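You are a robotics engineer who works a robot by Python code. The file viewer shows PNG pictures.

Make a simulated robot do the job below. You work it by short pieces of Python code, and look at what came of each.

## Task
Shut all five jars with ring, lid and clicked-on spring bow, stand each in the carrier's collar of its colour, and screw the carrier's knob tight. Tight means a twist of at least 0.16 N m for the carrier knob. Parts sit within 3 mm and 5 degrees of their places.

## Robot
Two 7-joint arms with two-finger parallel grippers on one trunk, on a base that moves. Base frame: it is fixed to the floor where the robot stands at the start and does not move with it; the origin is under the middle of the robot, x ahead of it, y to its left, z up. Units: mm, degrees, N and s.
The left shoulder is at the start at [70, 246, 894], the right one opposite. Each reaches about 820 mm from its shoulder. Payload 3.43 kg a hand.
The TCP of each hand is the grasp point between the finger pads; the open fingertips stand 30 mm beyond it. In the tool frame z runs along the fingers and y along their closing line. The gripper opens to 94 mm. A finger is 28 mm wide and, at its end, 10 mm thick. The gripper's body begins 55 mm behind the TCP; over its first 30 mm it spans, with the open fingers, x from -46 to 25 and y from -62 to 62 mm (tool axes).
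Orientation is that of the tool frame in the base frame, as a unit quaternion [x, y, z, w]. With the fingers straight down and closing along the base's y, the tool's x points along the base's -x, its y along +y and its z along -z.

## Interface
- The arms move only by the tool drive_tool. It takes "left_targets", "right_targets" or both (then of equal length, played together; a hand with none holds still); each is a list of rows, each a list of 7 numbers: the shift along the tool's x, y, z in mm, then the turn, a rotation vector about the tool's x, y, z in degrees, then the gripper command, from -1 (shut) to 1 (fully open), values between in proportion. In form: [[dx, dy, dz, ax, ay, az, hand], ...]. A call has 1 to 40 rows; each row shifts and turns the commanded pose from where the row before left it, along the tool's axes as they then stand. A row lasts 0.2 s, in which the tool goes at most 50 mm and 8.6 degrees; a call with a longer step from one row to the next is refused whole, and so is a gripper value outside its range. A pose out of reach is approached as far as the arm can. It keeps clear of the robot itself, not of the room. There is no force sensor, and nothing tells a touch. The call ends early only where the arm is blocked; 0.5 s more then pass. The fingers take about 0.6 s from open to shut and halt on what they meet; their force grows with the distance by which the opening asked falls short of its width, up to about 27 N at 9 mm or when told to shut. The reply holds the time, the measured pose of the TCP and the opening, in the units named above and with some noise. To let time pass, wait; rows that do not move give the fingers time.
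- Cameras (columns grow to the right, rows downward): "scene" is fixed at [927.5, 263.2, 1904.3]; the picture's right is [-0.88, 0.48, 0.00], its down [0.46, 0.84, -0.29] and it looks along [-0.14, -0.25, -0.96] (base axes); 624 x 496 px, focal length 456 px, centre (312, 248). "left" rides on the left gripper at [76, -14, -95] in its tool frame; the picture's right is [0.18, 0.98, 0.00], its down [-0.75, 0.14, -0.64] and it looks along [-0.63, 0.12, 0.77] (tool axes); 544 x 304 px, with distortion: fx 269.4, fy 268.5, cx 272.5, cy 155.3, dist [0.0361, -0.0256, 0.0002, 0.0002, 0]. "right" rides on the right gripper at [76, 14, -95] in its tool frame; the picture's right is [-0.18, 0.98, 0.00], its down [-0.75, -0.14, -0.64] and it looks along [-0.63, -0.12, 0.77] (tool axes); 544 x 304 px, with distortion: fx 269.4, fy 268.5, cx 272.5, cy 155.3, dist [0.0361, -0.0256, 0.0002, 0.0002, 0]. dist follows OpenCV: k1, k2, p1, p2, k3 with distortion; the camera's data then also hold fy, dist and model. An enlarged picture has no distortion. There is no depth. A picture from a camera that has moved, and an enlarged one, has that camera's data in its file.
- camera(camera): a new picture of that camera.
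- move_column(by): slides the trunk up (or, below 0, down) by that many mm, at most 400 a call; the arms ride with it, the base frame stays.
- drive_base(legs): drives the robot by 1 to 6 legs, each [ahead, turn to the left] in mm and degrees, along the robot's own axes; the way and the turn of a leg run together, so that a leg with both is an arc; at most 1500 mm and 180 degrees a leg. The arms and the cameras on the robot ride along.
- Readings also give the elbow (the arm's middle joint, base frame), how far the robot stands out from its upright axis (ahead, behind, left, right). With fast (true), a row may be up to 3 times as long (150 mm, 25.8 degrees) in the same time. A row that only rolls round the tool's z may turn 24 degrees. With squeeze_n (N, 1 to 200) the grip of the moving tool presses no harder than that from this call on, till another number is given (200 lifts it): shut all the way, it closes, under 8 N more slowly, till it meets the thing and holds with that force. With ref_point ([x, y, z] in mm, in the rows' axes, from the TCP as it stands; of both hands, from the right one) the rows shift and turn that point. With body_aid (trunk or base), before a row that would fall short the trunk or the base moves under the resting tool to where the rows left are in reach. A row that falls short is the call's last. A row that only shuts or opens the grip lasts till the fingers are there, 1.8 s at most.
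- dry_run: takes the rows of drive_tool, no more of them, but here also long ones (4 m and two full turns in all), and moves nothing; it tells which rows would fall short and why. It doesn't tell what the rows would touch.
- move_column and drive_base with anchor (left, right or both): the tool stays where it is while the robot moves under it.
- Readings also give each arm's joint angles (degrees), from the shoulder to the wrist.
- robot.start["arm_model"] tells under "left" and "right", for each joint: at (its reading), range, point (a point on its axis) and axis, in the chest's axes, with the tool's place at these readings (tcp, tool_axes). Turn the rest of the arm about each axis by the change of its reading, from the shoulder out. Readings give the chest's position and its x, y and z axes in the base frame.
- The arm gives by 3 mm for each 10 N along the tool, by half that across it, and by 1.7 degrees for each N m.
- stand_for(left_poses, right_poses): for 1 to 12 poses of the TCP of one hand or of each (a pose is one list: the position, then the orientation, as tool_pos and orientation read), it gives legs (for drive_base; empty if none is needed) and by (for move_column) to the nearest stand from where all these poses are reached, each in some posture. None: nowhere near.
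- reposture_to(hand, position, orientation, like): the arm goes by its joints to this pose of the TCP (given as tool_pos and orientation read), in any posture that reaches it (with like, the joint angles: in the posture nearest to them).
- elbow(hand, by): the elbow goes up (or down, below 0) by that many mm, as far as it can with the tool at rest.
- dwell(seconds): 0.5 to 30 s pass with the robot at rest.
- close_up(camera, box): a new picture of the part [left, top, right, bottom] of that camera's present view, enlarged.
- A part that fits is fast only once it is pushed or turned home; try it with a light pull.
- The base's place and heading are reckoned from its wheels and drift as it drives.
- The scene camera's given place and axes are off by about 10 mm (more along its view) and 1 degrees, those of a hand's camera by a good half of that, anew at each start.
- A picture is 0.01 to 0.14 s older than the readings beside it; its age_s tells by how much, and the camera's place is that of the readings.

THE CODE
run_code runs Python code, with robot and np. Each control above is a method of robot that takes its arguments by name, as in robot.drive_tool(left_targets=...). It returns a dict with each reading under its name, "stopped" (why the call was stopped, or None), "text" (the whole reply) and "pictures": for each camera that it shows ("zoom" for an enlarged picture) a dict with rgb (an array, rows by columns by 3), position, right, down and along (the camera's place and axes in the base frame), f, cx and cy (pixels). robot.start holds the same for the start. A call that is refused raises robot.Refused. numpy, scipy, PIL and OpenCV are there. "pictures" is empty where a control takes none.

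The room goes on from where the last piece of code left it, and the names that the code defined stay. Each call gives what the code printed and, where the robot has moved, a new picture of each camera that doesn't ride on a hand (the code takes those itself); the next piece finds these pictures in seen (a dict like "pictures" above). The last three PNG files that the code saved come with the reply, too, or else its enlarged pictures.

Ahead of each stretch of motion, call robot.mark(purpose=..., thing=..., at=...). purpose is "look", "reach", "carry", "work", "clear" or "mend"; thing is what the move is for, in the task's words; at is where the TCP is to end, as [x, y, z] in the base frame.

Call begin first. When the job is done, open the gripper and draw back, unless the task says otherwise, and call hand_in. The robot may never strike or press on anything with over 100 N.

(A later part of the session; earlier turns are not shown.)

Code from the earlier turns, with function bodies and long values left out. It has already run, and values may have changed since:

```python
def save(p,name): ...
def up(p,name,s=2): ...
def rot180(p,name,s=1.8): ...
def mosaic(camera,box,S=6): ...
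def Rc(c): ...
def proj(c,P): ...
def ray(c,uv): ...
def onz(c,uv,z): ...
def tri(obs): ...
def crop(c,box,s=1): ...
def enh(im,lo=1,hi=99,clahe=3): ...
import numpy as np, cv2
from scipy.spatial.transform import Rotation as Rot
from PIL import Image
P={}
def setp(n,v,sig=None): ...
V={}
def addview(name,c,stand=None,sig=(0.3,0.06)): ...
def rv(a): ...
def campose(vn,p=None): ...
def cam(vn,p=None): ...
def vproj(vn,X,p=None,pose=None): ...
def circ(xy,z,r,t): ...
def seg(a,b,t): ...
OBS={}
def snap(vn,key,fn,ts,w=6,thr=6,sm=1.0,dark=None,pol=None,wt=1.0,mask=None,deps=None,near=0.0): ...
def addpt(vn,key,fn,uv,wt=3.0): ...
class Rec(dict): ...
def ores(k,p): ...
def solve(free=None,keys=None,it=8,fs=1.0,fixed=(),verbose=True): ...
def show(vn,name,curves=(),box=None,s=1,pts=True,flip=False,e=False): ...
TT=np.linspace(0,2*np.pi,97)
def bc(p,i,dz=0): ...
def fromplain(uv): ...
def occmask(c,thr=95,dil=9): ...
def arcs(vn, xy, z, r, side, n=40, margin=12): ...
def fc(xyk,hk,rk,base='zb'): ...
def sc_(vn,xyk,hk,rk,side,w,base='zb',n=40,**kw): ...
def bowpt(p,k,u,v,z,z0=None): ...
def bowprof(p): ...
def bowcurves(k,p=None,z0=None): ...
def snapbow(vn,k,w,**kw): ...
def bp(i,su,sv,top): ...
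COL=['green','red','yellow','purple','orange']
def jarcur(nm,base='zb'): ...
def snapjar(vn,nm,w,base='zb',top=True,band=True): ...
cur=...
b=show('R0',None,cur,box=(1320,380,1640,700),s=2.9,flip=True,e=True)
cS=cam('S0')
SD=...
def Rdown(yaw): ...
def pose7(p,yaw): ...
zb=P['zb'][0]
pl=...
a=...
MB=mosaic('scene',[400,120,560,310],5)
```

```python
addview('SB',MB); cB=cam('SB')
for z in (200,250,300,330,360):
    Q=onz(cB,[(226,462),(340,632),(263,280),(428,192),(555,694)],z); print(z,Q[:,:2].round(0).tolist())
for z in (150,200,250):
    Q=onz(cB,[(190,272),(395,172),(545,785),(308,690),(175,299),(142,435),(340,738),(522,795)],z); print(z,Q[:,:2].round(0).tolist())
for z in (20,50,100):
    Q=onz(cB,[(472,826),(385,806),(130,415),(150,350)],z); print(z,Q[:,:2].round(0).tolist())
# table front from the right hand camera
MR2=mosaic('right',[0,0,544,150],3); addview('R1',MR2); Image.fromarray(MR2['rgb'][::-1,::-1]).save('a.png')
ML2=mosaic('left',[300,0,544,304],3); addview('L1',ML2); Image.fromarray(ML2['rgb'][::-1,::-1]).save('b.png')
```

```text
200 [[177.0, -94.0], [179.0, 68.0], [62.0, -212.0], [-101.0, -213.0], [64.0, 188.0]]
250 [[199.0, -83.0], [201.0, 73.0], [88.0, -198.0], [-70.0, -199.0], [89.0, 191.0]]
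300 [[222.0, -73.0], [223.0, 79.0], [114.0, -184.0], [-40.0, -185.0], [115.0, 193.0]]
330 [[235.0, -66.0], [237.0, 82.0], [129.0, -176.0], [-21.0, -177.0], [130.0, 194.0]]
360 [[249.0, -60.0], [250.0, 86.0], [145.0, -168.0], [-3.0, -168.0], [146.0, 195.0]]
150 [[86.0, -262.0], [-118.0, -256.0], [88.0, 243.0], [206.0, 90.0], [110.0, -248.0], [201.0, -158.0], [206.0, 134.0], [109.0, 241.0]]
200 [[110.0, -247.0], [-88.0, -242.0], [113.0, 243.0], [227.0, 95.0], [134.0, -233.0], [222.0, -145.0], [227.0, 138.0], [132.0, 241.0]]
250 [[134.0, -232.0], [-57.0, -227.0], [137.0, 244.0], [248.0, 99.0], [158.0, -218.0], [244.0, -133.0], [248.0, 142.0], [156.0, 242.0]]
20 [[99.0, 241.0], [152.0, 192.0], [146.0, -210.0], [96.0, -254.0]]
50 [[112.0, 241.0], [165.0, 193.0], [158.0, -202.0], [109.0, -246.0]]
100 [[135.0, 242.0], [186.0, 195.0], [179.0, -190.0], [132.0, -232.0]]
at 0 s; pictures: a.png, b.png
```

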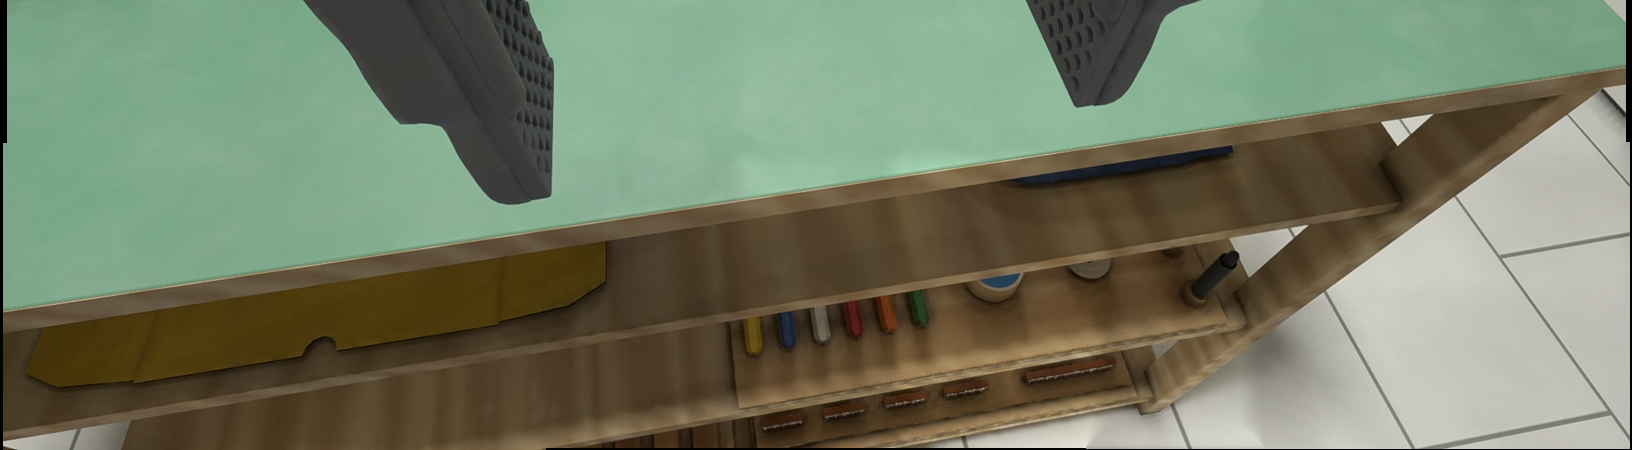

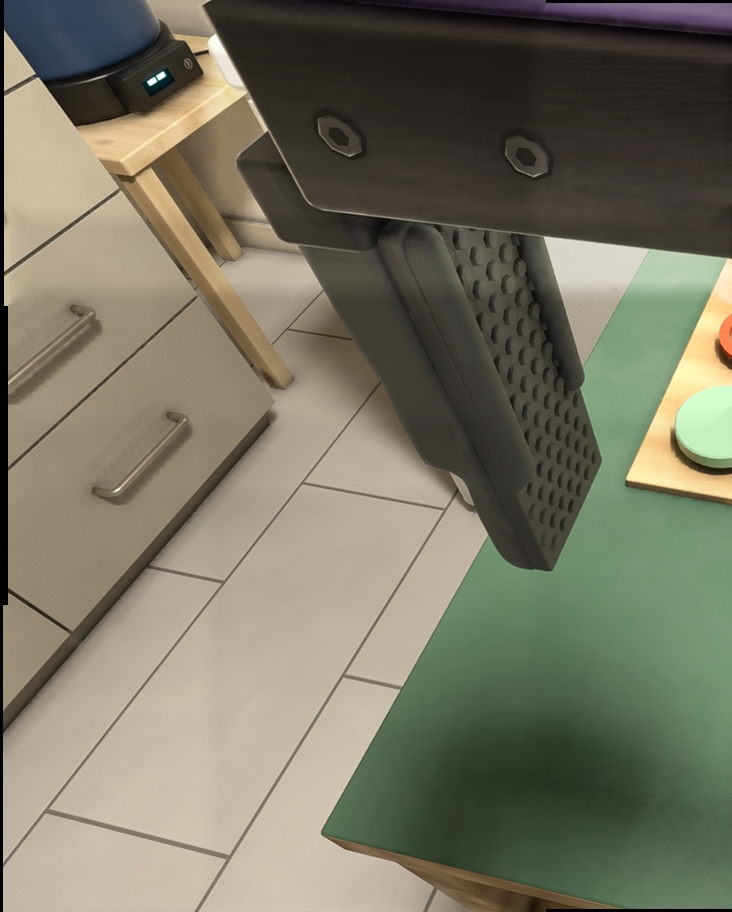

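```python
c=cam('R1'); H_,W_=c['rgb'].shape[:2]
fl=lambda u,v:(W_-u,H_-v)
print('leg foot',onz(c,[fl(1141,414),fl(1162,411)],0))
print('top edge',onz(c,[fl(5,314),fl(800,193),fl(1620,70)],zb-6))
for nm,uv in [('shelf1',fl(1400,204)),('shelf2',fl(1243,322)),('legtop',fl(1565,97))]:
    d=ray(c,uv); 
    for x in(490,510,530): t=(x-c['position'][0])/d[0]; print(nm,c['position']+d*t)
AM=robot.start['arm_model']
def fk(side,q):
    m=AM[side]; R=np.eye(3); t=np.zeros(3); pts=[];axs=[]
    for i in range(7):
        a=np.array(m['axis'][i]); p=np.array(m['point'][i])
        pts.append(R@p+t); axs.append(R@a)
        Ri=rv(a/np.linalg.norm(a)*(q[i]-m['at'][i])); t=R@(p-Ri@p)+t; R=R@Ri
    Rt=np.array(m['tool_axes']).T
    return R@np.array(m['tcp'])+t,R@Rt,np.array(pts),np.array(axs)
def ik(side,p,R,q0,it=60):
    q=np.array(q0,float); rg=np.array(AM[side]['range'])
    for _ in range(it):
        t,Rt,pts,axs=fk(side,q)
        e=np.r_[p-t,300*Rot.from_matrix(R@Rt.T).as_rotvec()]
        if np.linalg.norm(e)<.05: break
        J=np.vstack([np.cross(axs,t-pts).T,300*axs.T])
        e2=e*min(1,60/np.linalg.norm(e))
        dq=J.T@np.linalg.solve(J@J.T+100*np.eye(6),e2)
        q=np.clip(q+np.degrees(dq),rg[:,0]+1,rg[:,1]-1)
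    return q,np.linalg.norm(e)
for e in (2,5,10,20,30,40,60):
    q=np.array(AM['left']['at']); q[3]=e; t,R,pts,axs=fk('left',q); print(e,np.linalg.norm(pts[5]-pts[1]))
```

```text
leg foot [[ 487.42 -641.      0.  ]
 [ 485.71 -670.85    0.  ]]
top edge [[ 495.25  180.32  846.86]
 [ 488.44 -180.72  846.86]
 [ 478.69 -640.42  846.86]]
shelf1 [ 490.   -630.56  656.03]
shelf1 [ 510.   -683.79  592.84]
shelf1 [ 530.   -737.02  529.66]
shelf2 [ 490.   -620.98  390.85]
shelf2 [ 510.   -673.14  297.96]
shelf2 [ 530.   -725.29  205.08]
legtop [ 490.   -656.25  796.71]
legtop [ 510.   -712.35  749.28]
legtop [ 530.   -768.46  701.84]
2 624.9531859717886
5 626.0088354064454
10 626.8195124878864
20 624.8803464739345
30 618.2101322769195
40 606.8604456138481
60 570.5097581040038
at 0 s; pictures: none, as the robot has not moved
```

```python
MF=mosaic('left',[60,60,480,250],4); addview('LF',MF)
im=enh(MF['rgb'],clahe=4); Image.fromarray(im).save('a.png')
R_t=Rot.from_quat(robot.start['left_orientation']).as_matrix(); p_t=np.array(robot.start['left_tool_pos'])
print('cam in tool',R_t.T@(MF['position']-p_t)); print(R_t.T@Rc(MF))
```

```text
cam in tool [ 76.4  -14.39 -95.77]
[[ 0.19 -0.75 -0.63]
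 [ 0.98  0.14  0.12]
 [-0.   -0.64  0.77]]
at 0 s; pictures: a.png
```

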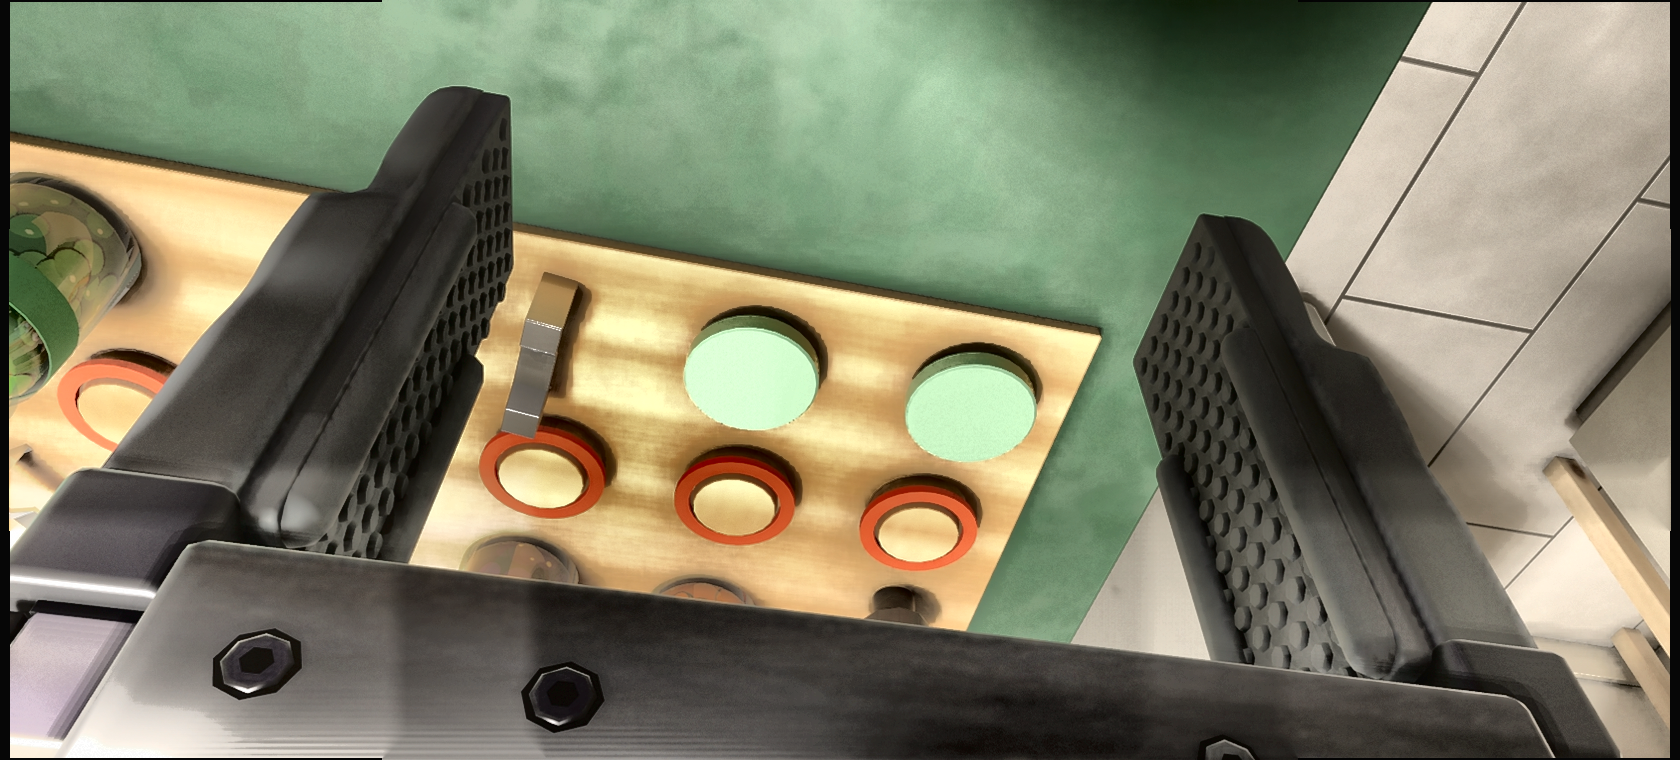

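```python
def intool(c,p_t,R_t):
    d=dict(c); d.update(position=R_t.T@(c['position']-p_t),right=R_t.T@c['right'],down=R_t.T@c['down'],along=R_t.T@c['along']); return d
def onplane(c,uv,ax,val):
    d=ray(c,uv); t=(val-c['position'][ax])/d[...,ax]; return c['position']+d*t[...,None]
ct=intool(cam('LF'),p_t,R_t)
# symmetric pairs: find depth from width
for nm,a,b in [('tip near',(510,97),(1199,214)),('tip far',(513,266),(1133,361)),('rail near',(468,205),(1232,330)),('step',(368,189),(1338,349)),('step out',(310,195),(1368,359))]:
    print(nm,onplane(ct,a,1,-47.15),onplane(ct,b,1,47.15),'| z30',onplane(ct,a,2,30),onplane(ct,b,2,30),'| x14',onplane(ct,a,0,12),onplane(ct,b,0,12))
def rows_from(poses,start):
    p0,R0=start; out=[]
    for p,R,g in poses:
        out.append([float(v) for v in R0.T@(np.asarray(p,float)-p0)]+[float(v) for v in np.degrees(Rot.from_matrix(R0.T@R).as_rotvec())]+[float(g)]); p0,R0=np.asarray(p,float),R
    return out
def asif(seq,c=(190,-32),h=-60,zs=1170):
    Rz=rv([0,0,-h]); out=[]
    for p,yaw in seq:
        q=Rz@(np.array(p,float)-[c[0],c[1],0]); q[2]-=zs-893.6; out.append((q,Rdown(yaw-h),1))
    return out
W=lambda k,z:[P[k][0],P[k][1],zb+z]
seq=[([676,-360,1113],-60),(W('ring0',140),0),(W('ring0',35),0),(W('jar_green',140),0),(W('ring4',140),30),(W('ring4',35),30),(W('lid4',140),30),(W('lid4',35),30),(W('bow4',140),-47),(W('bow4',40),-47),(W('bow4',170),-47),(W('jar_red',170),0),(W('jar_red',240),0),(W('col_green',240),-30),(W('col_green',120),-30),(W('col_orange',120),-30),(W('car',200),-30)]
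r=robot.dry_run(left_targets=rows_from(asif(seq),(p_t,R_t))); print(r['text'])
```

```text
tip near [ 10.8  -47.15  30.9 ] [ 8.73 47.15 34.98] | z30 [ 11.28 -46.93  30.  ] [11.37 44.78 30.  ] | x14 [ 12.   -46.59  28.65] [12.   44.21 28.82]
tip far [-15.41 -47.15  30.93] [-18.05  47.15  34.46] | z30 [-14.73 -46.92  30.  ] [-14.76  45.01  30.  ] | x14 [ 12.   -37.91  -6.25] [12.   27.66 -6.28]
rail near [  6.95 -47.15  10.95] [ 5.4  47.15 12.41] | z30 [ -5.75 -52.77  30.  ] [-6.42 57.27 30.  ] | x14 [ 12.   -44.91   3.36] [12.   41.5   2.58]
step [ 25.54 -47.15 -16.94] [18.98 47.15 -8.23] | z30 [ -5.73 -65.84  30.  ] [-6.81 74.28 30.  ] | x14 [ 12.   -55.24   3.39] [12.   54.49  2.12]
step out [ 31.31 -47.15 -27.56] [ 21.7   47.15 -13.18] | z30 [ -8.14 -73.61  30.  ] [-7.75 79.62 30.  ] | x14 [ 12.   -60.1    0.61] [12.   57.85  1.05]
every row is in reach
at 0 s; pictures: scene
```

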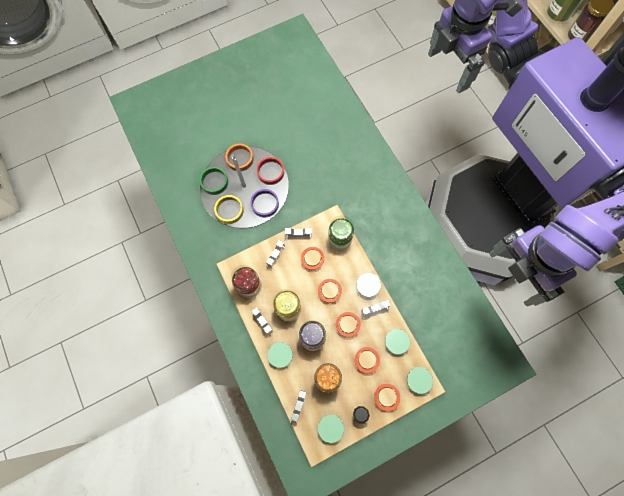

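```python
for c_ in [(180,-32),(170,-32),(160,-32)]:
    r=robot.dry_run(left_targets=rows_from(asif(seq,c=c_),(p_t,R_t))); print(c_,r['text'])
seq2=[([676,-360,1113],-60),(W('bow0',160),0),(W('bow0',160),62),(W('bow0',45),62),(W('jar_green',170),62),(W('jar_green',125),62),(W('bow2',170),80),(W('bow2',45),80),(W('jar_purple',170),30),(W('bow1',170),-57),(W('bow1',45),-57),(W('jar_red',170),-57),(W('lid0',170),0),(W('lid0',38),0),(W('lid2',170),40),(W('lid2',38),40),(W('knob',170),30),(W('knob',50),30)]
r=robot.dry_run(left_targets=rows_from(asif(seq2),(p_t,R_t))); print(r['text'])
seq3=[([676,-360,1113],-60),(W('car',200),0),(W('car',200),60),(W('car',200),120)]+[(W('car',200),y) for y in (60,0,-60,-120,-150,-180,-210,-240,-270)]
r=robot.dry_run(left_targets=rows_from(asif(seq3),(p_t,R_t))); print(r['text'])
```

```text
(180, -32) every row is in reach
(170, -32) left hand would fall short: row 12, 13, 14, 15, 16, 17 (row 12: joint 4 at its end (1 is at the shoulder); short by 290.0 mm and 47.0 degrees; another posture of the arm reaches the last pose; with body_aid the robot looks for a place from which the rows are in reach)
(160, -32) left hand would fall short: row 7, 8, 9, 10, 11, 14 (row 7: the arm is stretched; short by 4.0 mm and 0.0 degrees; another posture of the arm reaches the last pose; with body_aid the robot looks for a place from which the rows are in reach)
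every row is in reach
every row is in reach
at 0 s; pictures: scene
```

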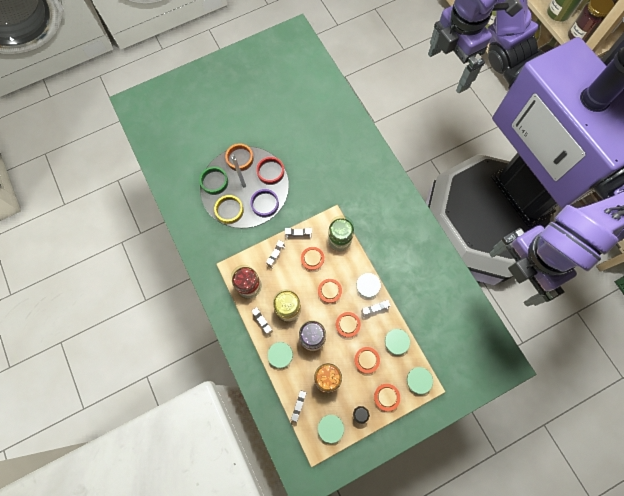

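```python
robot.mark(purpose='reach',thing='ring',at=[float(P['ring0'][0]),float(P['ring0'][1]),float(zb+39)])
r=robot.move_column(by=266,anchor='left'); print(r['text'])
r=robot.drive_base(legs=[[161,0],[44.3,-63]]); print(r['text']); last=r
```

```text
t: 4.5
left_tool_pos: [527.2, 256.0, 1112.5]
left_orientation: [0.0, 1.0, -0.001, -0.001]
left_grip_width: 94.3
left_joint angles: [156.6, 6.9, 4.4, 91.2, 13.1, -77.9, 26.9]
left_elbow: [213.7, 276.6, 1413.5]
right_tool_pos: [388.6, -170.9, 1391.2]
right_orientation: [-0.002, 1.0, 0.0, -0.001]
right_grip_width: 93.8
right_joint angles: [169.5, 22.7, 46.8, 74.8, 34.7, -147.7, 96.2]
right_elbow: [142.7, -337.1, 1429.8]
trunk travel left (down, up): [-740.0, 100.0]
robot x, y, heading: [-1.9, -0.0, 0.0]
stands out: [584.0, 272.0, 332.0, 418.0]
chest position: [0.7, -0.3, 1160.3]
chest axes: [[1.0, 0.0, -0.0001], [0.0, 1.0, 0.0], [0.0001, 0.0, 1.0]]
t: 8.8
left_tool_pos: [669.7, -371.4, 1112.8]
left_orientation: [0.518, 0.855, 0.0, 0.0]
left_grip_width: 94.3
left_joint angles: [156.7, 6.9, 4.4, 91.2, 13.2, -78.0, 27.0]
left_elbow: [544.1, -81.9, 1412.9]
right_tool_pos: [227.1, -444.2, 1391.7]
right_orientation: [0.517, 0.856, 0.0, 0.0]
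right_grip_width: 93.8
right_joint angles: [169.6, 22.6, 46.7, 74.8, 34.8, -147.6, 96.1]
right_elbow: [-36.7, -302.9, 1428.6]
trunk travel left (down, up): [-741.0, 99.0]
robot x, y, heading: [196.4, -22.7, -62.6]
stands out: [584.0, 272.0, 333.0, 417.0]
chest position: [197.5, -20.5, 1159.5]
chest axes: [[0.4631, -0.8863, -0.0003], [0.8863, 0.4631, -0.0005], [0.0006, 0.0, 1.0]]
at 9 s; pictures: scene
```

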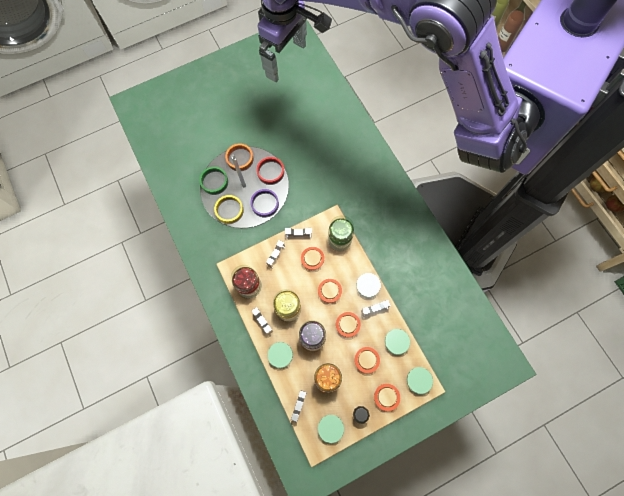

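```python
lib3=r'''
def gval(w): return float(np.clip(w/94.3*2-1,-1,1))
def yawof(R): return float(np.degrees(np.arctan2(-R[0,1],R[1,1])))
def meas(r): return np.array(r['left_tool_pos'],float),Rot.from_quat(r['left_orientation']).as_matrix()
def boxpts(b,st=5):
    g=[np.linspace(b[2*i],b[2*i+1],max(2,int((b[2*i+1]-b[2*i])/st)+2)) for i in range(3)]
    X=np.stack(np.meshgrid(*g,indexing='ij'),-1).reshape(-1,3)
    e=((X==[b[0],b[2],b[4]])|(X==[b[1],b[3],b[5]])).any(1); return X[e]
_body={'body':boxpts([-46,25,-62,62,-85,-55],6),'wrist':boxpts([-60,48,-65,65,-190,-85],12),'cam':boxpts([55,97,-36,8,-120,-75],8)}
_fin=np.vstack([boxpts([-14,14,0,10,2,30],4),boxpts([-14,14,0,16,-55,2],5)])
def gpts(w):
    d=dict(_body); f=_fin+[0,w/2,0]; d['finger']=np.vstack([f,f*[1,-1,1]]); return d
ST=dict(jartop={n:94 for n in COL},jarat={n:('jar_'+n,'zb') for n in COL},gone=set())
def obstacles():
    zb=P['zb'][0]; O={}
    for n in COL:
        k,b=ST['jarat'][n]; O['jar_'+n]=(P[k],29.5 if ST['jartop'][n]<110 else 32,P[b][0]+ST['jartop'][n]); O['col_'+n]=(P['col_'+n],34.5,P['zc'][0]+20)
    for i in range(5):
        O['peg%d'%i]=(P['ring%d'%i],25.5,zb+10); O['pegt%d'%i]=(P['ring%d'%i],19,zb+17); O['ring%d'%i]=(P['ring%d'%i],28,zb+15); O['lid%d'%i]=(P['lid%d'%i],28,zb+19)
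        for j,u in enumerate((-24,-12,0,12,24)): O['bow%d.%d'%(i,j)]=(bowpt(P,'bow%d'%i,u,0,0)[:2],9,zb+33)
    O['knob']=(P['knob'],19,zb+45); O['post']=(P['car'],6,P['zc'][0]+157)
    return {k:v for k,v in O.items() if k.split('.')[0] not in ST['gone']}
def clear(p,R,w,ign=(),held=None,top=3):
    G=gpts(w); out=[]
    if held is not None:
        r_,z1=held; G['held']=np.vstack([circ([0,0],z,r_,TT[::3]) for z in np.linspace(z1,min(z1,20),4)]+[np.array([[0,0,z1]])])
    O=obstacles()
    for g,X in G.items():
        X=X@R.T+p
        for k,(c,r_,zt) in O.items():
            if (k.split('.')[0] in ign and g in('finger','held')) or np.linalg.norm(c-p[:2])>220: continue
            dr=np.linalg.norm(X[:,:2]-c,axis=1)-r_; dz=X[:,2]-zt
            d=np.where((dr>0)&(dz>0),np.hypot(dr,dz),np.maximum(dr,dz)).min(); out.append((round(float(d),1),g,k))
    return sorted(out)[:top]
def mkpath(wps,v=36.,va=7.0,acc=14.,rad=35.,vend=None):
    """wps: list of (p, yaw, opening); rounded polyline with eased speed. Returns per-row (p,yaw,opening)."""
    A=np.array([np.r_[p,y*v/va,0] for p,y,w in wps],float); Wd=np.array([w for p,y,w in wps],float)
    L=np.r_[0,np.cumsum(np.maximum(np.linalg.norm(np.diff(A[:,:3],axis=0),axis=1),np.abs(np.diff(A[:,3])))+1e-6)]
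    A[:,4]=Wd
    at=lambda s:np.stack([np.interp(s,L,A[:,j]) for j in range(5)],-1)
    s=np.linspace(0,L[-1],max(50,int(L[-1]*2))); X=at(s)
    for i in range(1,len(L)-1):
        r_=min(rad,0.49*(L[i]-L[i-1]),0.49*(L[i+1]-L[i])); m=np.abs(s-L[i])<r_; u=((s[m]-L[i]+r_)/(2*r_))[:,None]
        X[m]=(1-u)**2*at(L[i]-r_)+2*u*(1-u)*A[i]+u**2*at(L[i]+r_)
    vv=np.minimum(v,np.minimum(np.sqrt(2*acc*s+1),np.sqrt(2*acc*0.6*(L[-1]-s)+1)))
    t=np.r_[0,np.cumsum(np.diff(s)/(0.5*(vv[1:]+vv[:-1])))]; n=max(1,int(np.ceil(t[-1])))
    si=np.interp(np.linspace(0,t[-1],n+1)[1:],t,s)
    Y=np.stack([np.interp(si,s,X[:,j]) for j in range(5)],-1)
    return [(y[:3],y[3]*va/v,y[4]) for y in Y]
CP={}
LOG=[]
def status(r):
    p,R=meas(r); e=np.degrees(Rot.from_matrix(R@CP['R'].T).as_rotvec())
    print('t',r['t'],'pos',p,'yaw %.2f'%yawof(R),'err',p-CP['p'],e,'w',r['left_grip_width'],'q',np.round(r['left_joint angles']).astype(int).tolist(),'chz',r['chest position'][2],'STOP' if r['stopped'] else '',r['stopped'] or '')
def send(path,free=True,**kw):
    global last
    poses=[(p,Rdown(y)@CP.get('tilt',np.eye(3)),gval(w)) for p,y,w in path]
    rows=rows_from(poses,(CP['p'],CP['R']))
    for i in range(0,len(rows),40):
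        last=robot.drive_tool(left_targets=rows[i:i+40],**kw)
        if last['stopped']: print(last['text']); break
    CP.update(p=np.array(path[-1][0],float),R=poses[-1][1],yaw=path[-1][1],w=path[-1][2])
    status(last); LOG.append((CP['p'].copy(),CP['R'].copy(),last['left_tool_pos'],last['left_orientation'],last['left_grip_width'],last['left_joint angles']))
    return last
def plan(wps,ign=(),held=None,wreal=None,dry=True,**kw):
    wps=[(CP['p'],CP['yaw'],CP['w'])]+[(np.array(p,float),y,CP['w'] if w is None else w) for p,y,w in wps]
    path=mkpath(wps,**kw)
    cl=[]
    for i,(p,y,w) in enumerate(path):
        c=clear(p,Rdown(y),w if wreal is None else wreal,ign,held,1)
        if c: cl.append(c[0]+(i,))
    msg=''
    if dry:
        rows=rows_from([(p,Rdown(y),gval(w)) for p,y,w in path],(CP['p'],CP['R']))
        msg=robot.dry_run(left_targets=rows[:40])['text']
    print('rows',len(path),'min clear',min(cl) if cl else None,msg)
    ok=(not cl or min(cl)[0]>2) and (not dry or 'every row' in msg)
    return path,ok
def go(wps,ign=(),held=None,wreal=None,dry=True,sq=None,**kw):
    path,ok=plan(wps,ign,held,wreal,dry,**kw)
    assert ok,'not safe'
    return send(path,**({} if sq is None else dict(squeeze_n=sq)))
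def grip(w,sq=None):
    return send([(CP['p'],CP['yaw'],w)],**({} if sq is None else dict(squeeze_n=sq)))
def look(name,box=(40,0,504,215),S=3):
    r=robot.camera(camera='left'); c=mosaic('left',list(box),S)
    c=addview(name,c); c['occ']=occmask(c); c['tp'],c['tR']=meas(r); c['w']=r['left_grip_width']; return c
def mark(purpose,thing,at): robot.mark(purpose=purpose,thing=thing,at=[round(float(v),1) for v in at])
'''
open('lib3.py','w').write(lib3); exec(lib3)
p_,R_=meas(last); CP.update(p=p_,R=R_,yaw=yawof(R_),w=94.3); print(CP)
setp('s_0',[0,0,0],[8,8,1])
for vn in('L0','R0','R1','L1','LF'): V[vn]['stand']='0'
for i in range(5):
    for y in (-20,0,20,40): print('ring',i,y,clear(np.array(W('ring%d'%i,39)),Rdown(y),68,('ring%d'%i,'peg%d'%i,'pegt%d'%i)))
```

```text
{'p': array([ 669.7, -371.4, 1112.8]), 'R': array([[-0.46,  0.89,  0.  ],
       [ 0.89,  0.46,  0.  ],
       [ 0.  ,  0.  , -1.  ]]), 'yaw': -62.4189818255531, 'w': 94.3}
ring 0 -20 [(5.5, 'finger', 'bow0.4'), (6.9, 'finger', 'bow0.3'), (10.8, 'finger', 'bow0.2')]
ring 0 0 [(4.8, 'finger', 'bow0.4'), (7.1, 'finger', 'bow0.3'), (12.1, 'finger', 'bow0.2')]
ring 0 20 [(10.9, 'finger', 'bow0.2'), (11.2, 'finger', 'bow0.3'), (13.6, 'finger', 'ring1')]
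ring 0 40 [(15.5, 'body', 'jar_green'), (20.9, 'cam', 'jar_green'), (21.0, 'finger', 'ring1')]
ring 1 -20 [(9.0, 'body', 'jar_purple'), (13.4, 'finger', 'ring0'), (13.4, 'finger', 'ring2')]
ring 1 0 [(12.0, 'body', 'jar_purple'), (15.5, 'finger', 'ring0'), (15.5, 'finger', 'ring2')]
ring 1 20 [(13.6, 'finger', 'ring0'), (13.6, 'finger', 'ring2'), (16.1, 'finger', 'peg0')]
ring 1 40 [(0.0, 'body', 'jar_yellow'), (16.9, 'finger', 'lid0'), (20.1, 'cam', 'jar_green')]
ring 2 -20 [(7.2, 'body', 'jar_purple'), (13.3, 'finger', 'ring3'), (13.4, 'finger', 'ring1')]
ring 2 0 [(7.9, 'body', 'jar_purple'), (15.5, 'finger', 'ring1'), (15.5, 'finger', 'ring3')]
ring 2 20 [(0.0, 'body', 'jar_purple'), (13.5, 'finger', 'ring3'), (13.6, 'finger', 'ring1')]
ring 2 40 [(0.0, 'body', 'jar_purple'), (14.2, 'finger', 'jar_purple'), (18.3, 'finger', 'bow2.0')]
ring 3 -20 [(13.3, 'finger', 'ring2'), (13.3, 'finger', 'ring4'), (15.8, 'finger', 'peg2')]
ring 3 0 [(15.4, 'finger', 'ring4'), (15.5, 'finger', 'ring2'), (17.9, 'finger', 'peg4')]
ring 3 20 [(11.8, 'body', 'jar_orange'), (13.5, 'finger', 'ring2'), (13.5, 'finger', 'ring4')]
ring 3 40 [(0.0, 'body', 'jar_orange'), (20.1, 'finger', 'lid1'), (20.8, 'finger', 'ring4')]
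ring 4 -20 [(13.3, 'finger', 'ring3'), (15.8, 'finger', 'peg3'), (22.3, 'finger', 'pegt3')]
ring 4 0 [(15.4, 'finger', 'ring3'), (17.9, 'finger', 'peg3'), (24.4, 'finger', 'pegt3')]
ring 4 20 [(13.5, 'finger', 'ring3'), (16.0, 'finger', 'peg3'), (22.5, 'finger', 'pegt3')]
ring 4 40 [(17.9, 'finger', 'lid2'), (20.6, 'finger', 'knob'), (20.8, 'finger', 'ring3')]
at 9 s; pictures: none, as the robot has not moved
```

```python
A0=look('A0',box=(100,0,544,304),S=2.5)
mark('reach','ring',W('ring0',39))
go([([735,-200,1085],-20,80)])
A1=look('A1',box=(0,0,544,260),S=3)
def allcur():
    cur=[fc('ring%d'%i,'h_ring','r_ring')(P,TT) for i in range(5) if 'ring%d'%i not in ST['gone']]+[fc('lid%d'%i,'h_lid','r_lid')(P,TT) for i in range(5) if 'lid%d'%i not in ST['gone']]+sum([bowcurves('bow%d'%i) for i in range(5) if 'bow%d'%i not in ST['gone']],[])
    for n in COL:
        k,b=ST['jarat'][n]; cur+=[fc(k,h,r,b)(P,TT) for h,r in [('h_fl','r_fl'),('h_bt','r_band'),('h_bb','r_band')]]
    cur+=[fc('col_'+n,h,r,'zc')(P,TT) for n in COL for h,r in[('h_col','r_col'),('h_col','ri_col')]]+[fc('car','h0','r_plate','zc')(P,TT)]
    cur+=[seg(bc(P,j),bc(P,j+1),np.linspace(0,1,30)) for j in range(4)]
    return cur
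def front(vn,cur):
    R,t=campose(vn); return [X for X in cur if (((np.asarray(X)-t)@R)[:,2]>30).all()]
show('A1','a.png',front('A1',allcur()),flip=True); show('A0','b.png',front('A0',allcur()),flip=True);
```

```text
Traceback (most recent call last):
  File "code22", line 2, in <module>
    A0=look('A0',box=(100,0,544,304),S=2.5)
KeyError: 'left_tool_pos'
at 9 s; pictures: 130_zoom.png, 131_zoom.png, 132_zoom.png
```

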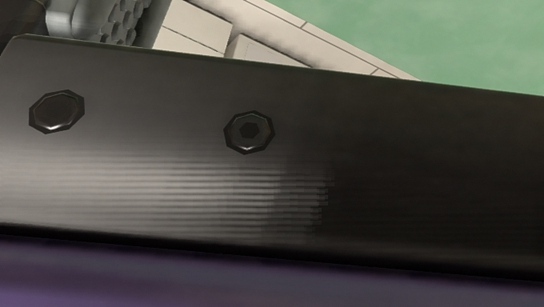

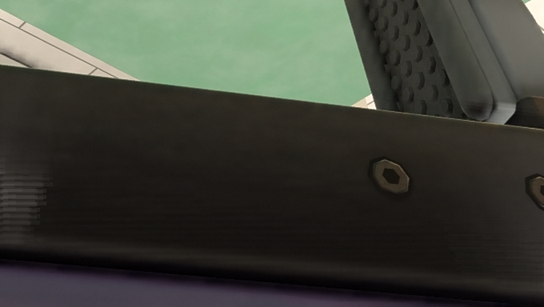

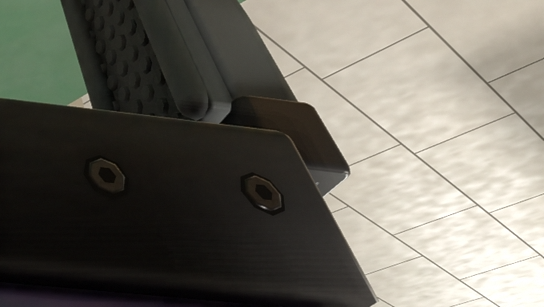

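```python
def look(name,box=(40,0,504,215),S=3):
    c=mosaic('left',list(box),S)
    c=addview(name,c); c['occ']=occmask(c); c['tp'],c['tR']=meas(last); c['w']=last['left_grip_width']; return c
print(V['A0']['position'],R_.T@(V['A0']['position']-p_)); print(np.round(R_.T@V['A0']['R0'],4).tolist())
mark('reach','ring',W('ring0',39))
go([([735,-200,1085],-20,80)])
A1=look('A1',box=(0,0,544,260),S=3)
print(A1['tR'].T@(A1['position']-A1['tp'])); print(np.round(A1['tR'].T@A1['R0'],4).tolist())
def allcur():
    cur=[fc('ring%d'%i,'h_ring','r_ring')(P,TT) for i in range(5) if 'ring%d'%i not in ST['gone']]+[fc('lid%d'%i,'h_lid','r_lid')(P,TT) for i in range(5) if 'lid%d'%i not in ST['gone']]+sum([bowcurves('bow%d'%i) for i in range(5) if 'bow%d'%i not in ST['gone']],[])
    for n in COL:
        k,b=ST['jarat'][n]; cur+=[fc(k,h,r,b)(P,TT) for h,r in [('h_fl','r_fl'),('h_bt','r_band'),('h_bb','r_band')]]
    cur+=[fc('col_'+n,h,r,'zc')(P,TT) for n in COL for h,r in[('h_col','r_col'),('h_col','ri_col')]]+[fc('car','h0','r_plate','zc')(P,TT)]
    cur+=[seg(bc(P,j),bc(P,j+1),np.linspace(0,1,30)) for j in range(4)]
    return cur
def front(vn,cur):
    R,t=campose(vn); return [X for X in cur if (((np.asarray(X)-t)@R)[:,2]>30).all()]
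show('A1','a.png',front('A1',allcur()),flip=True);
```

```text
[ 620.7 -307.8 1209.8] [ 79.06 -13.98 -97.  ]
[[0.1834, -0.7526, -0.6324], [0.983, 0.1406, 0.1177], [0.0004, -0.6432, 0.7657]]
rows 10 min clear (128.4, 'finger', 'post', 4) every row is in reach
t 11.5 pos [ 735.7 -198.2 1085.8] yaw -20.04 err [0.7 1.8 0.8] [-0.11  0.02 -0.04] w 80.1 q [170, -1, -26, 115, 24, -65, 31] chz 1159.4  
[ 76.47 -14.57 -96.2 ]
[[0.1835, -0.7532, -0.6317], [0.983, 0.1404, 0.1181], [-0.0003, -0.6426, 0.7662]]
at 12 s; pictures: scene, a.png
```

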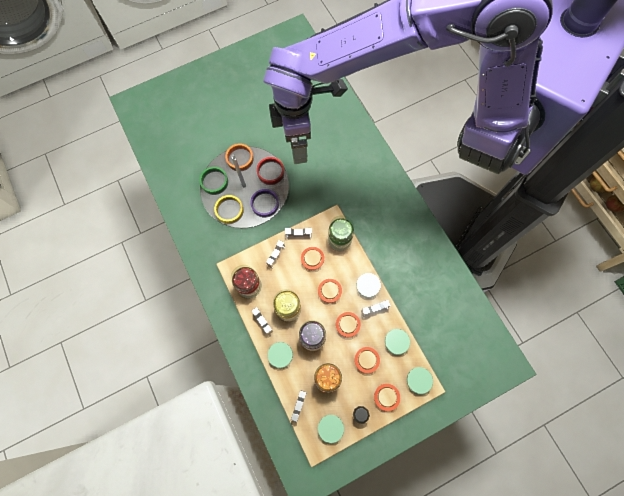

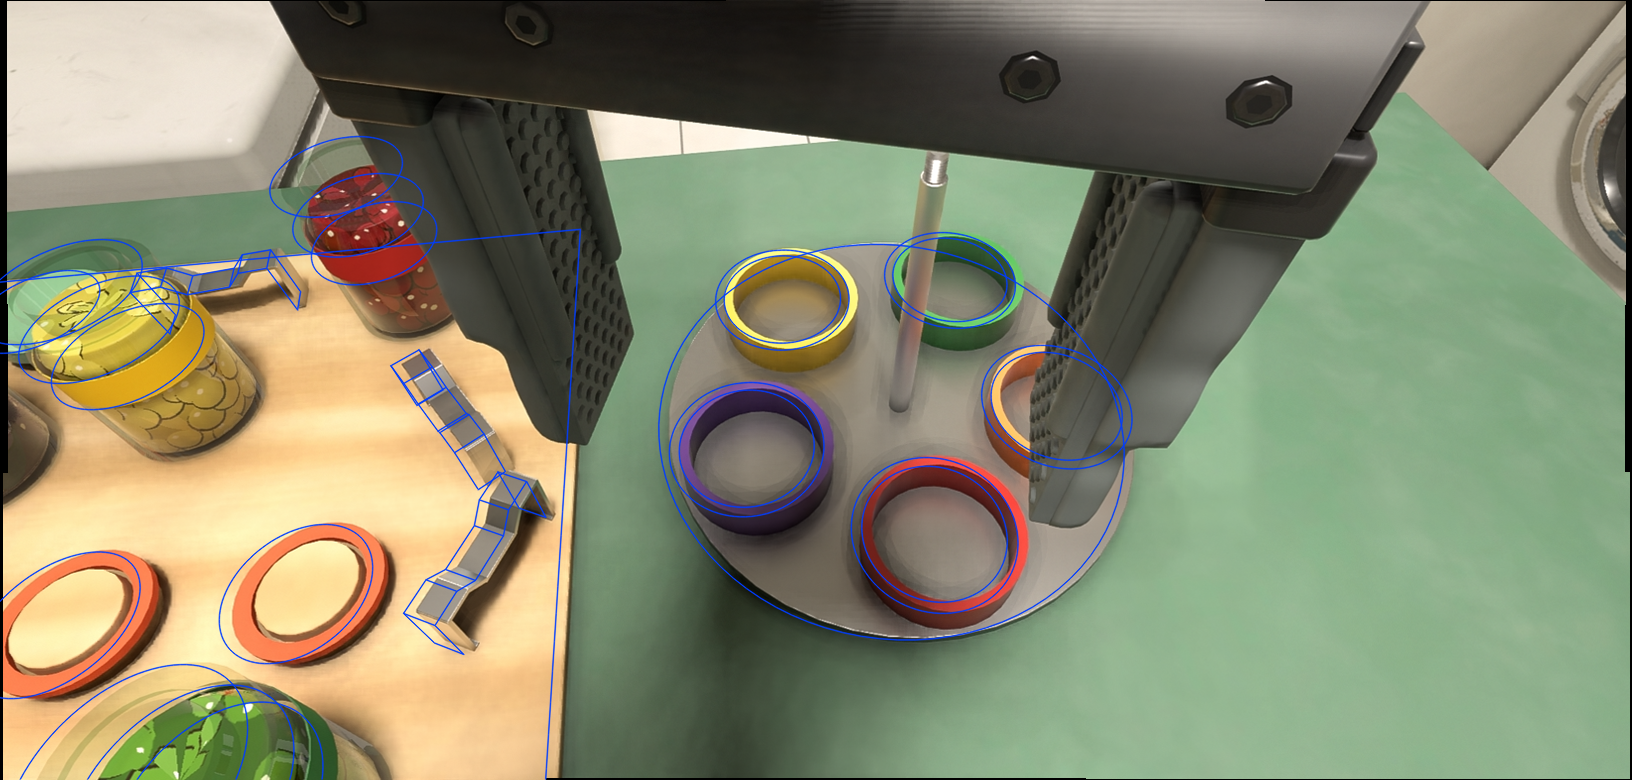

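```python
lib4=r'''
MT=np.array([76.4,-14.45,-96.0]); MRm=np.array([[0.1835,-0.753,-0.632],[0.983,0.1405,0.118],[0,-0.6428,0.766]]); _u,_s,_v=np.linalg.svd(MRm); MRm=_u@_v
def toolpose(vn,p=None):
    # tool pose that belongs to the view (with the view's own correction)
    p=P if p is None else p
    c=V[vn]; R=c['R0']@MRm.T; t=c['position'].copy()
    e=p['v_'+vn]; R=rv(e[3:])@R; t=t+e[:3]-R@MT
    if c['stand'] is not None:
        s=p['s_'+c['stand']]; Rz=rv([0,0,s[2]]); o=np.array([850.,100,0]); R=Rz@R; t=Rz@(t-o)+o+np.array([s[0],s[1],0])
    return R,t
def t2w(vn,X,p=None):
    R,t=toolpose(vn,p); return np.asarray(X,float)@R.T+t
def geomask(vn,w,held=None,dil=3):
    c=V[vn]; H,W_=c['rgb'].shape[:2]; m=np.zeros((H,W_),np.uint8)
    def hull(X):
        uv=vproj(vn,t2w(vn,X)); cv2.fillConvexPoly(m,cv2.convexHull(np.round(uv).clip(-2e4,2e4).astype(np.int32)),1)
    cor=lambda b:np.array([[x,y,z] for x in b[:2] for y in b[2:4] for z in b[4:]],float)
    for s in(-1,1):
        hull(cor([-14.5,12.5,w/2-.5,w/2+10.5,0,31])*[1,s,1]); hull(cor([-16,14.5,w/2-1.5,w/2+17,-55,5])*[1,s,1]); hull(cor([-16,18,w/2+3,w/2+24,-62,-42])*[1,s,1])
    hull(cor([-46,19,-46,46,-70,-54]))
    if held is not None: hull(held)
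    m|=(c['rgb'].max(-1)==0).astype(np.uint8)
    k=int(2*dil*c['f']/400)*2+1
    return cv2.dilate(m,np.ones((k,k),np.uint8))>0
def visible(vn,X,own=()):
    C=campose(vn)[1]; ok=np.ones(len(X),bool); d=C-X; a=(d[:,:2]**2).sum(1)
    for k,(c,r_,zt) in obstacles().items():
        if k.split('.')[0] in own or k[:3] in('peg','col') : continue
        o=X[:,:2]-c; b=(o*d[:,:2]).sum(1); cc=(o**2).sum(1)-(r_+1)**2; disc=b*b-a*cc
        sq=np.sqrt(np.maximum(disc,0)); t0=np.maximum((-b-sq)/a,0); t1=(-b+sq)/a
        ok&=~((disc>0)&(t1>0)&(t0<1)&(X[:,2]+t0*d[:,2]<zt+1))
    return ok
def curves_for(vn,only=None):
    """list of (key, fn, ts, options) of the edges that this view should show"""
    out=[]; C=campose(vn)[1]
    def add(own,key,fn,ts,**o):
        if only is not None and not any(x in only for x in own): return
        if len(ts)==0: return
        X=fn(P,ts); R,t=campose(vn); ok=visible(vn,X,own)&(((X-t)@R)[:,2]>40)
        if ok.sum()>1: out.append((key,fn,ts[ok],o))
    def addc(own,xyk,hk,rk,side,base='zb',n=48,**o): add(own,(xyk,hk,rk,side),fc(xyk,hk,rk,base),arcs(vn,P[xyk],0,P[rk][0],side,n),**o)
    for i in range(5):
        k='ring%d'%i
        if k not in ST['gone']:
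            addc((k,),k,'h_ring','r_ring','far'); addc((k,),k,'h_ring','r_ring','near',wmax=2.0)
        k='lid%d'%i
        if k not in ST['gone']:
            addc((k,),k,'h_lid','r_lid','far')
            if vn[0]!='S': addc((k,),k,'h_lidb','r_lidb','near')
        k='bow%d'%i
        if k not in ST['gone']:
            ts=np.linspace(.2,.8,5); b=P[k]; a=np.radians(b[2]); d=C[:2]-b[:2]; cu=d@[np.cos(a),np.sin(a)]; cv=d@[-np.sin(a),np.cos(a)]
            def pt(p,j,s,k=k):
                pr,ww=bowprof(p); return bowpt(p,k,pr[j][0],s*ww,pr[j][1])
            for j in (1,3,5):
                for s in(-1,1):
                    if s*cv<P['bowg'][1]+15: add((k,),(k,'side',j,s),lambda p,t,j=j,s=s,pt=pt:seg(pt(p,j,s),pt(p,j+1,s),t),ts,wmax=3.)
            for j in (1,6):
                if (j==1)==(cu>0) or abs(cu)<30: add((k,),(k,'cross',j),lambda p,t,j=j,pt=pt:seg(pt(p,j,-1),pt(p,j,1),t),ts,wmax=3.)
            if abs(cu)>P['bowg'][0]+20:
                j0,j1=(7,6) if cu>0 else (0,1); s=-1 if cv>0 else 1
                add((k,),(k,'leg'),lambda p,t,pt=pt,j0=j0,j1=j1,s=s:seg(pt(p,j0,s),pt(p,j1,s),t),ts,wmax=3.)
    for n in COL:
        k,b=ST['jarat'][n]; own=('jar_'+n,); top=ST['jartop'][n]
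        if n in ST.get('heldjar',()): continue
        if top<95 and n not in ST.get('ringed',()): addc(own,k,'h_fl','r_fl','far',b,thr=2,wt=.6)
        if vn[0]!='S':
            addc(own,k,'h_bb','r_band','near',b); addc(own,k,'h_bt','r_band','near',b,wmax=3.)
        k='col_'+n
        if ST['jarat'][n][1]=='zb': addc((k,),k,'h_col','r_col','far','zc',wmax=2.5); addc((k,),k,'h_col','ri_col','far','zc',wmax=2.5)
        addc((k,),k,'h_col','r_col','near','zc',wmax=2.5)
    for j in range(4): add(('board',),('bedge',j),lambda p,t,j=j:seg(bc(p,j),bc(p,j+1),t),np.linspace(.03,.97,50),thr=10,wmax=2.,wt=.5)
    return out
def coarse(vn,rng=8,step=1.,only=None,dz=(0,)):
    c=V[vn]; im=cv2.GaussianBlur(c['rgb'].astype(np.float32),(0,0),1.5); H,W_=im.shape[:2]
    gx=cv2.Sobel(im,cv2.CV_32F,1,0)/8; gy=cv2.Sobel(im,cv2.CV_32F,0,1)/8
    X=[];N=[]
    for key,fn,ts,o in curves_for(vn,only):
        x=fn(P,ts); d=vproj(vn,fn(P,ts+1e-3))-vproj(vn,x); d/=np.linalg.norm(d,axis=1,keepdims=True); X.append(x); N.append(np.stack([-d[:,1],d[:,0]],1))
    X=np.vstack(X);N=np.vstack(N); uv=vproj(vn,X).astype(int); ok=(uv[:,0]>30)&(uv[:,1]>30)&(uv[:,0]<W_-30)&(uv[:,1]<H-30); X=X[ok];N=N[ok];uv=uv[ok]; ok=~c['occ'][uv[:,1],uv[:,0]]; X=X[ok];N=N[ok]
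    best=[]; pose=campose(vn)
    for z in dz:
      for dx in np.arange(-rng,rng+.01,step):
        for dy in np.arange(-rng,rng+.01,step):
            uv=np.clip(vproj(vn,X+[dx,dy,z],pose=pose).astype(int),0,[W_-1,H-1])
            g=np.linalg.norm(gx[uv[:,1],uv[:,0]]*N[:,:1]+gy[uv[:,1],uv[:,0]]*N[:,1:],axis=1); best.append((float(np.sqrt(g).mean()),dx,dy,z))
    best.sort(reverse=True); return best[0]
def snapall(vn,wmm=1.5,only=None):
    c=V[vn]; C=campose(vn)[1]; n=0
    if only is None:
        for k in [k for k in OBS if k[0]==vn and k[1][0] not in('tip','held')]: del OBS[k]
    for key,fn,ts,o in curves_for(vn,only):
        o=dict(o); dist=np.linalg.norm(fn(P,ts).mean(0)-C); w=max(2.0,min(wmm,o.pop('wmax',99))*c['f']/dist)
        n+=snap(vn,key,fn,ts,w=w,near=.7,**o)
    return n
def look(name,box=(40,0,504,215),S=3):
    c=mosaic('left',list(box),S)
    c=addview(name,c); c['w']=last['left_grip_width']; c['occ']=geomask(name,c['w']); return c
'''
open('lib4.py','w').write(lib4); exec(lib4)
setp('h_lidb',8.4,2); setp('r_lidb',27.8,1)
V['A1']['occ']=geomask('A1',80.1)
print([robot.camera(camera='left')['pictures']['left']['position'] for _ in range(3)])
b=coarse('A1',10,1.,dz=(-3,0,3)); print(b)
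P['v_A1'][:3]-=b[1:]
for w in (2.5,1.5,1.0):
    print(snapall('A1',w)); SD=solve(fs=1,it=8)
for n in ['m_left','m_scene','s_0','v_A1','zb','zc','ring0','r_ring','jar_green','car']: print(n,P[n],SD[n])
im=show('A1',None,front('A1',allcur())); im[V['A1']['occ']]=im[V['A1']['occ']]//2+[60,0,0]; Image.fromarray(im[::-1,::-1]).save('a.png')
```

```text
[array([ 658.9, -185.5, 1182. ]), array([ 658.9, -185.5, 1182. ]), array([ 658.9, -185.5, 1182. ])]
(4.769065481043144, np.float64(0.0), np.float64(-4.0), 0)
549
n 2665 med|r| 0.175 p90 0.783
559
n 2675 med|r| 0.172 p90 0.769
556
n 2672 med|r| 0.171 p90 0.761
m_left [-0.1  -1.28 -2.15 -0.17 -0.25 -0.24] [2.93 2.8  2.74 0.05 0.18 0.21]
m_scene [-9.56  3.66  3.23  0.61 -1.06  0.37] [4.33 4.42 6.91 0.05 0.09 0.27]
s_0 [-1.22 -3.04 -0.07] [2.49 3.11 0.09]
v_A1 [-0.01  0.01 -0.09  0.03  0.04  0.  ] [0.3  0.3  0.26 0.05 0.05 0.06]
zb [851.75] [3.63]
zc [849.74] [3.64]
ring0 [810.61 -10.47] [3.61 3.7 ]
r_ring [27.87] [0.2]
jar_green [728.69 -22.08] [3.31 3.53]
car [ 868.89 -264.76] [3.61 3.15]
at 12 s; pictures: a.png
```

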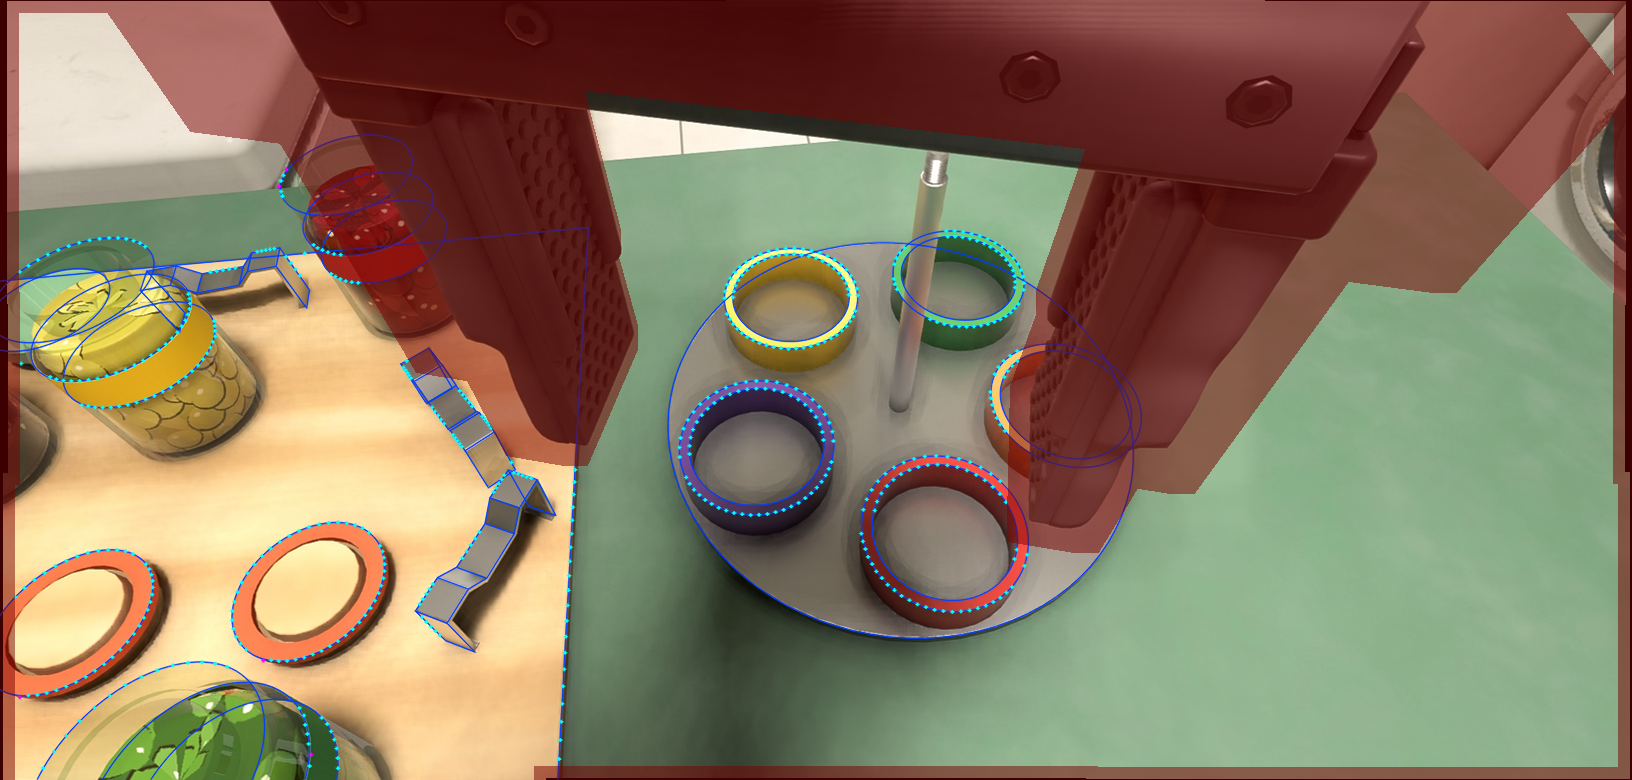

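```python
setp('tip',[13,0,30,0],[1,1,.4,.3])
def snaptips(vn,wpx=None):
    w=V[vn]['w']; setp('w_'+vn,[w],.3) if 'w_'+vn not in P else None
    wpx=wpx or 1.5*V[vn]['f']/140
    n=0
    for s in(-1,1):
        def mk(kind,s=s):
            def fn(p,t):
                hx,dl,tz,x0=p['tip']; y=s*(p['w_'+vn][0]/2+dl); o=np.ones_like(t)
                X={'a':np.stack([x0+t,y*o,tz*o],-1),'b':np.stack([(x0-hx)*o,y*o,t],-1),'c':np.stack([(x0+hx)*o,y+s*t,tz*o],-1)}[kind]
                return t2w(vn,X,p)
            return fn
        occ=V[vn].get('occ'); V[vn]['occ']=None
        n+=snap(vn,('tip','a',s),mk('a'),np.linspace(-10,10,12),w=wpx,thr=8,wt=.5)
        n+=snap(vn,('tip','b',s),mk('b'),np.linspace(21,28,6),w=wpx,thr=8,wt=.3)
        n+=snap(vn,('tip','c',s),mk('c'),np.linspace(1,3.5,5),w=wpx,thr=8,wt=.5)
        V[vn]['occ']=occ
    return n
V['LF']['w']=94.3
CP['p']=CP['p']+[0.7,1.8,0.8]
zb=P['zb'][0]
W=lambda k,z:np.array([P[k][0],P[k][1],P['zb'][0]+z])
go([(W('ring0',150)+[-8,-22,0],17,68),(W('ring0',92),22,68)],rad=45)
A2=look('A2',box=(0,0,544,230),S=3)
b=coarse('A2',6,1.,dz=(-3,0,3)); print(b); P['v_A2'][:3]-=b[1:]
for w in (2.5,1.5,1.0):
    print(snapall('A2',w),[snaptips(v,w*2*V[v]['f']/140) for v in('LF','A1','A2')]); SD=solve(fs=1,it=8)
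for n in ['m_left','m_scene','s_0','v_A1','v_A2','tip','w_LF','w_A1','w_A2','zb','zc','ring0','r_ring','h_ring','jar_green','car']: print(n,P[n],SD[n])
show('A2','a.png',front('A2',allcur()),flip=True);
```

```text
rows 11 min clear (29.5, 'finger', 'jar_green', 7) every row is in reach
t 14.1 pos [808.6 -11.9 945.1] yaw 21.79 err [-2.01 -1.43  1.35] [-0.04  0.22 -0.21] w 68.3 q [152, 14, -55, 120, 37, -41, 18] chz 1159.1  
(3.8169089884727576, np.float64(0.0), np.float64(5.0), 0)
282 [46, 45, 46]
n 3091 med|r| 0.181 p90 0.873
276 [46, 45, 46]
n 3085 med|r| 0.182 p90 0.813
276 [46, 46, 46]
n 3086 med|r| 0.181 p90 0.811
m_left [ 1.03 -1.72 -8.92 -0.15 -0.27 -0.21] [0.17 0.42 1.16 0.04 0.06 0.06]
m_scene [-4.82  2.06 -2.65  0.59 -1.04  0.4 ] [1.1  1.32 1.76 0.05 0.05 0.08]
s_0 [-1.25 -0.38 -0.06] [0.92 0.96 0.08]
v_A1 [-0.17  0.22 -0.12  0.05  0.03  0.01] [0.26 0.28 0.24 0.04 0.04 0.04]
v_A2 [ 0.17 -0.22 -0.04 -0.08  0.01  0.02] [0.26 0.28 0.27 0.04 0.05 0.04]
tip [13.68  0.68 30.11  0.1 ] [0.17 0.32 0.4  0.29]
w_LF [94.23] [0.22]
w_A1 [80.18] [0.2]
w_A2 [68.32] [0.22]
zb [856.11] [1.38]
zc [854.06] [1.39]
ring0 [806.27  -8.  ] [0.71 0.4 ]
r_ring [27.9] [0.06]
h_ring [14.82] [0.1]
jar_green [724.14 -19.64] [0.62 0.36]
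car [ 864.49 -262.71] [0.91 0.43]
at 14 s; pictures: scene, a.png
```

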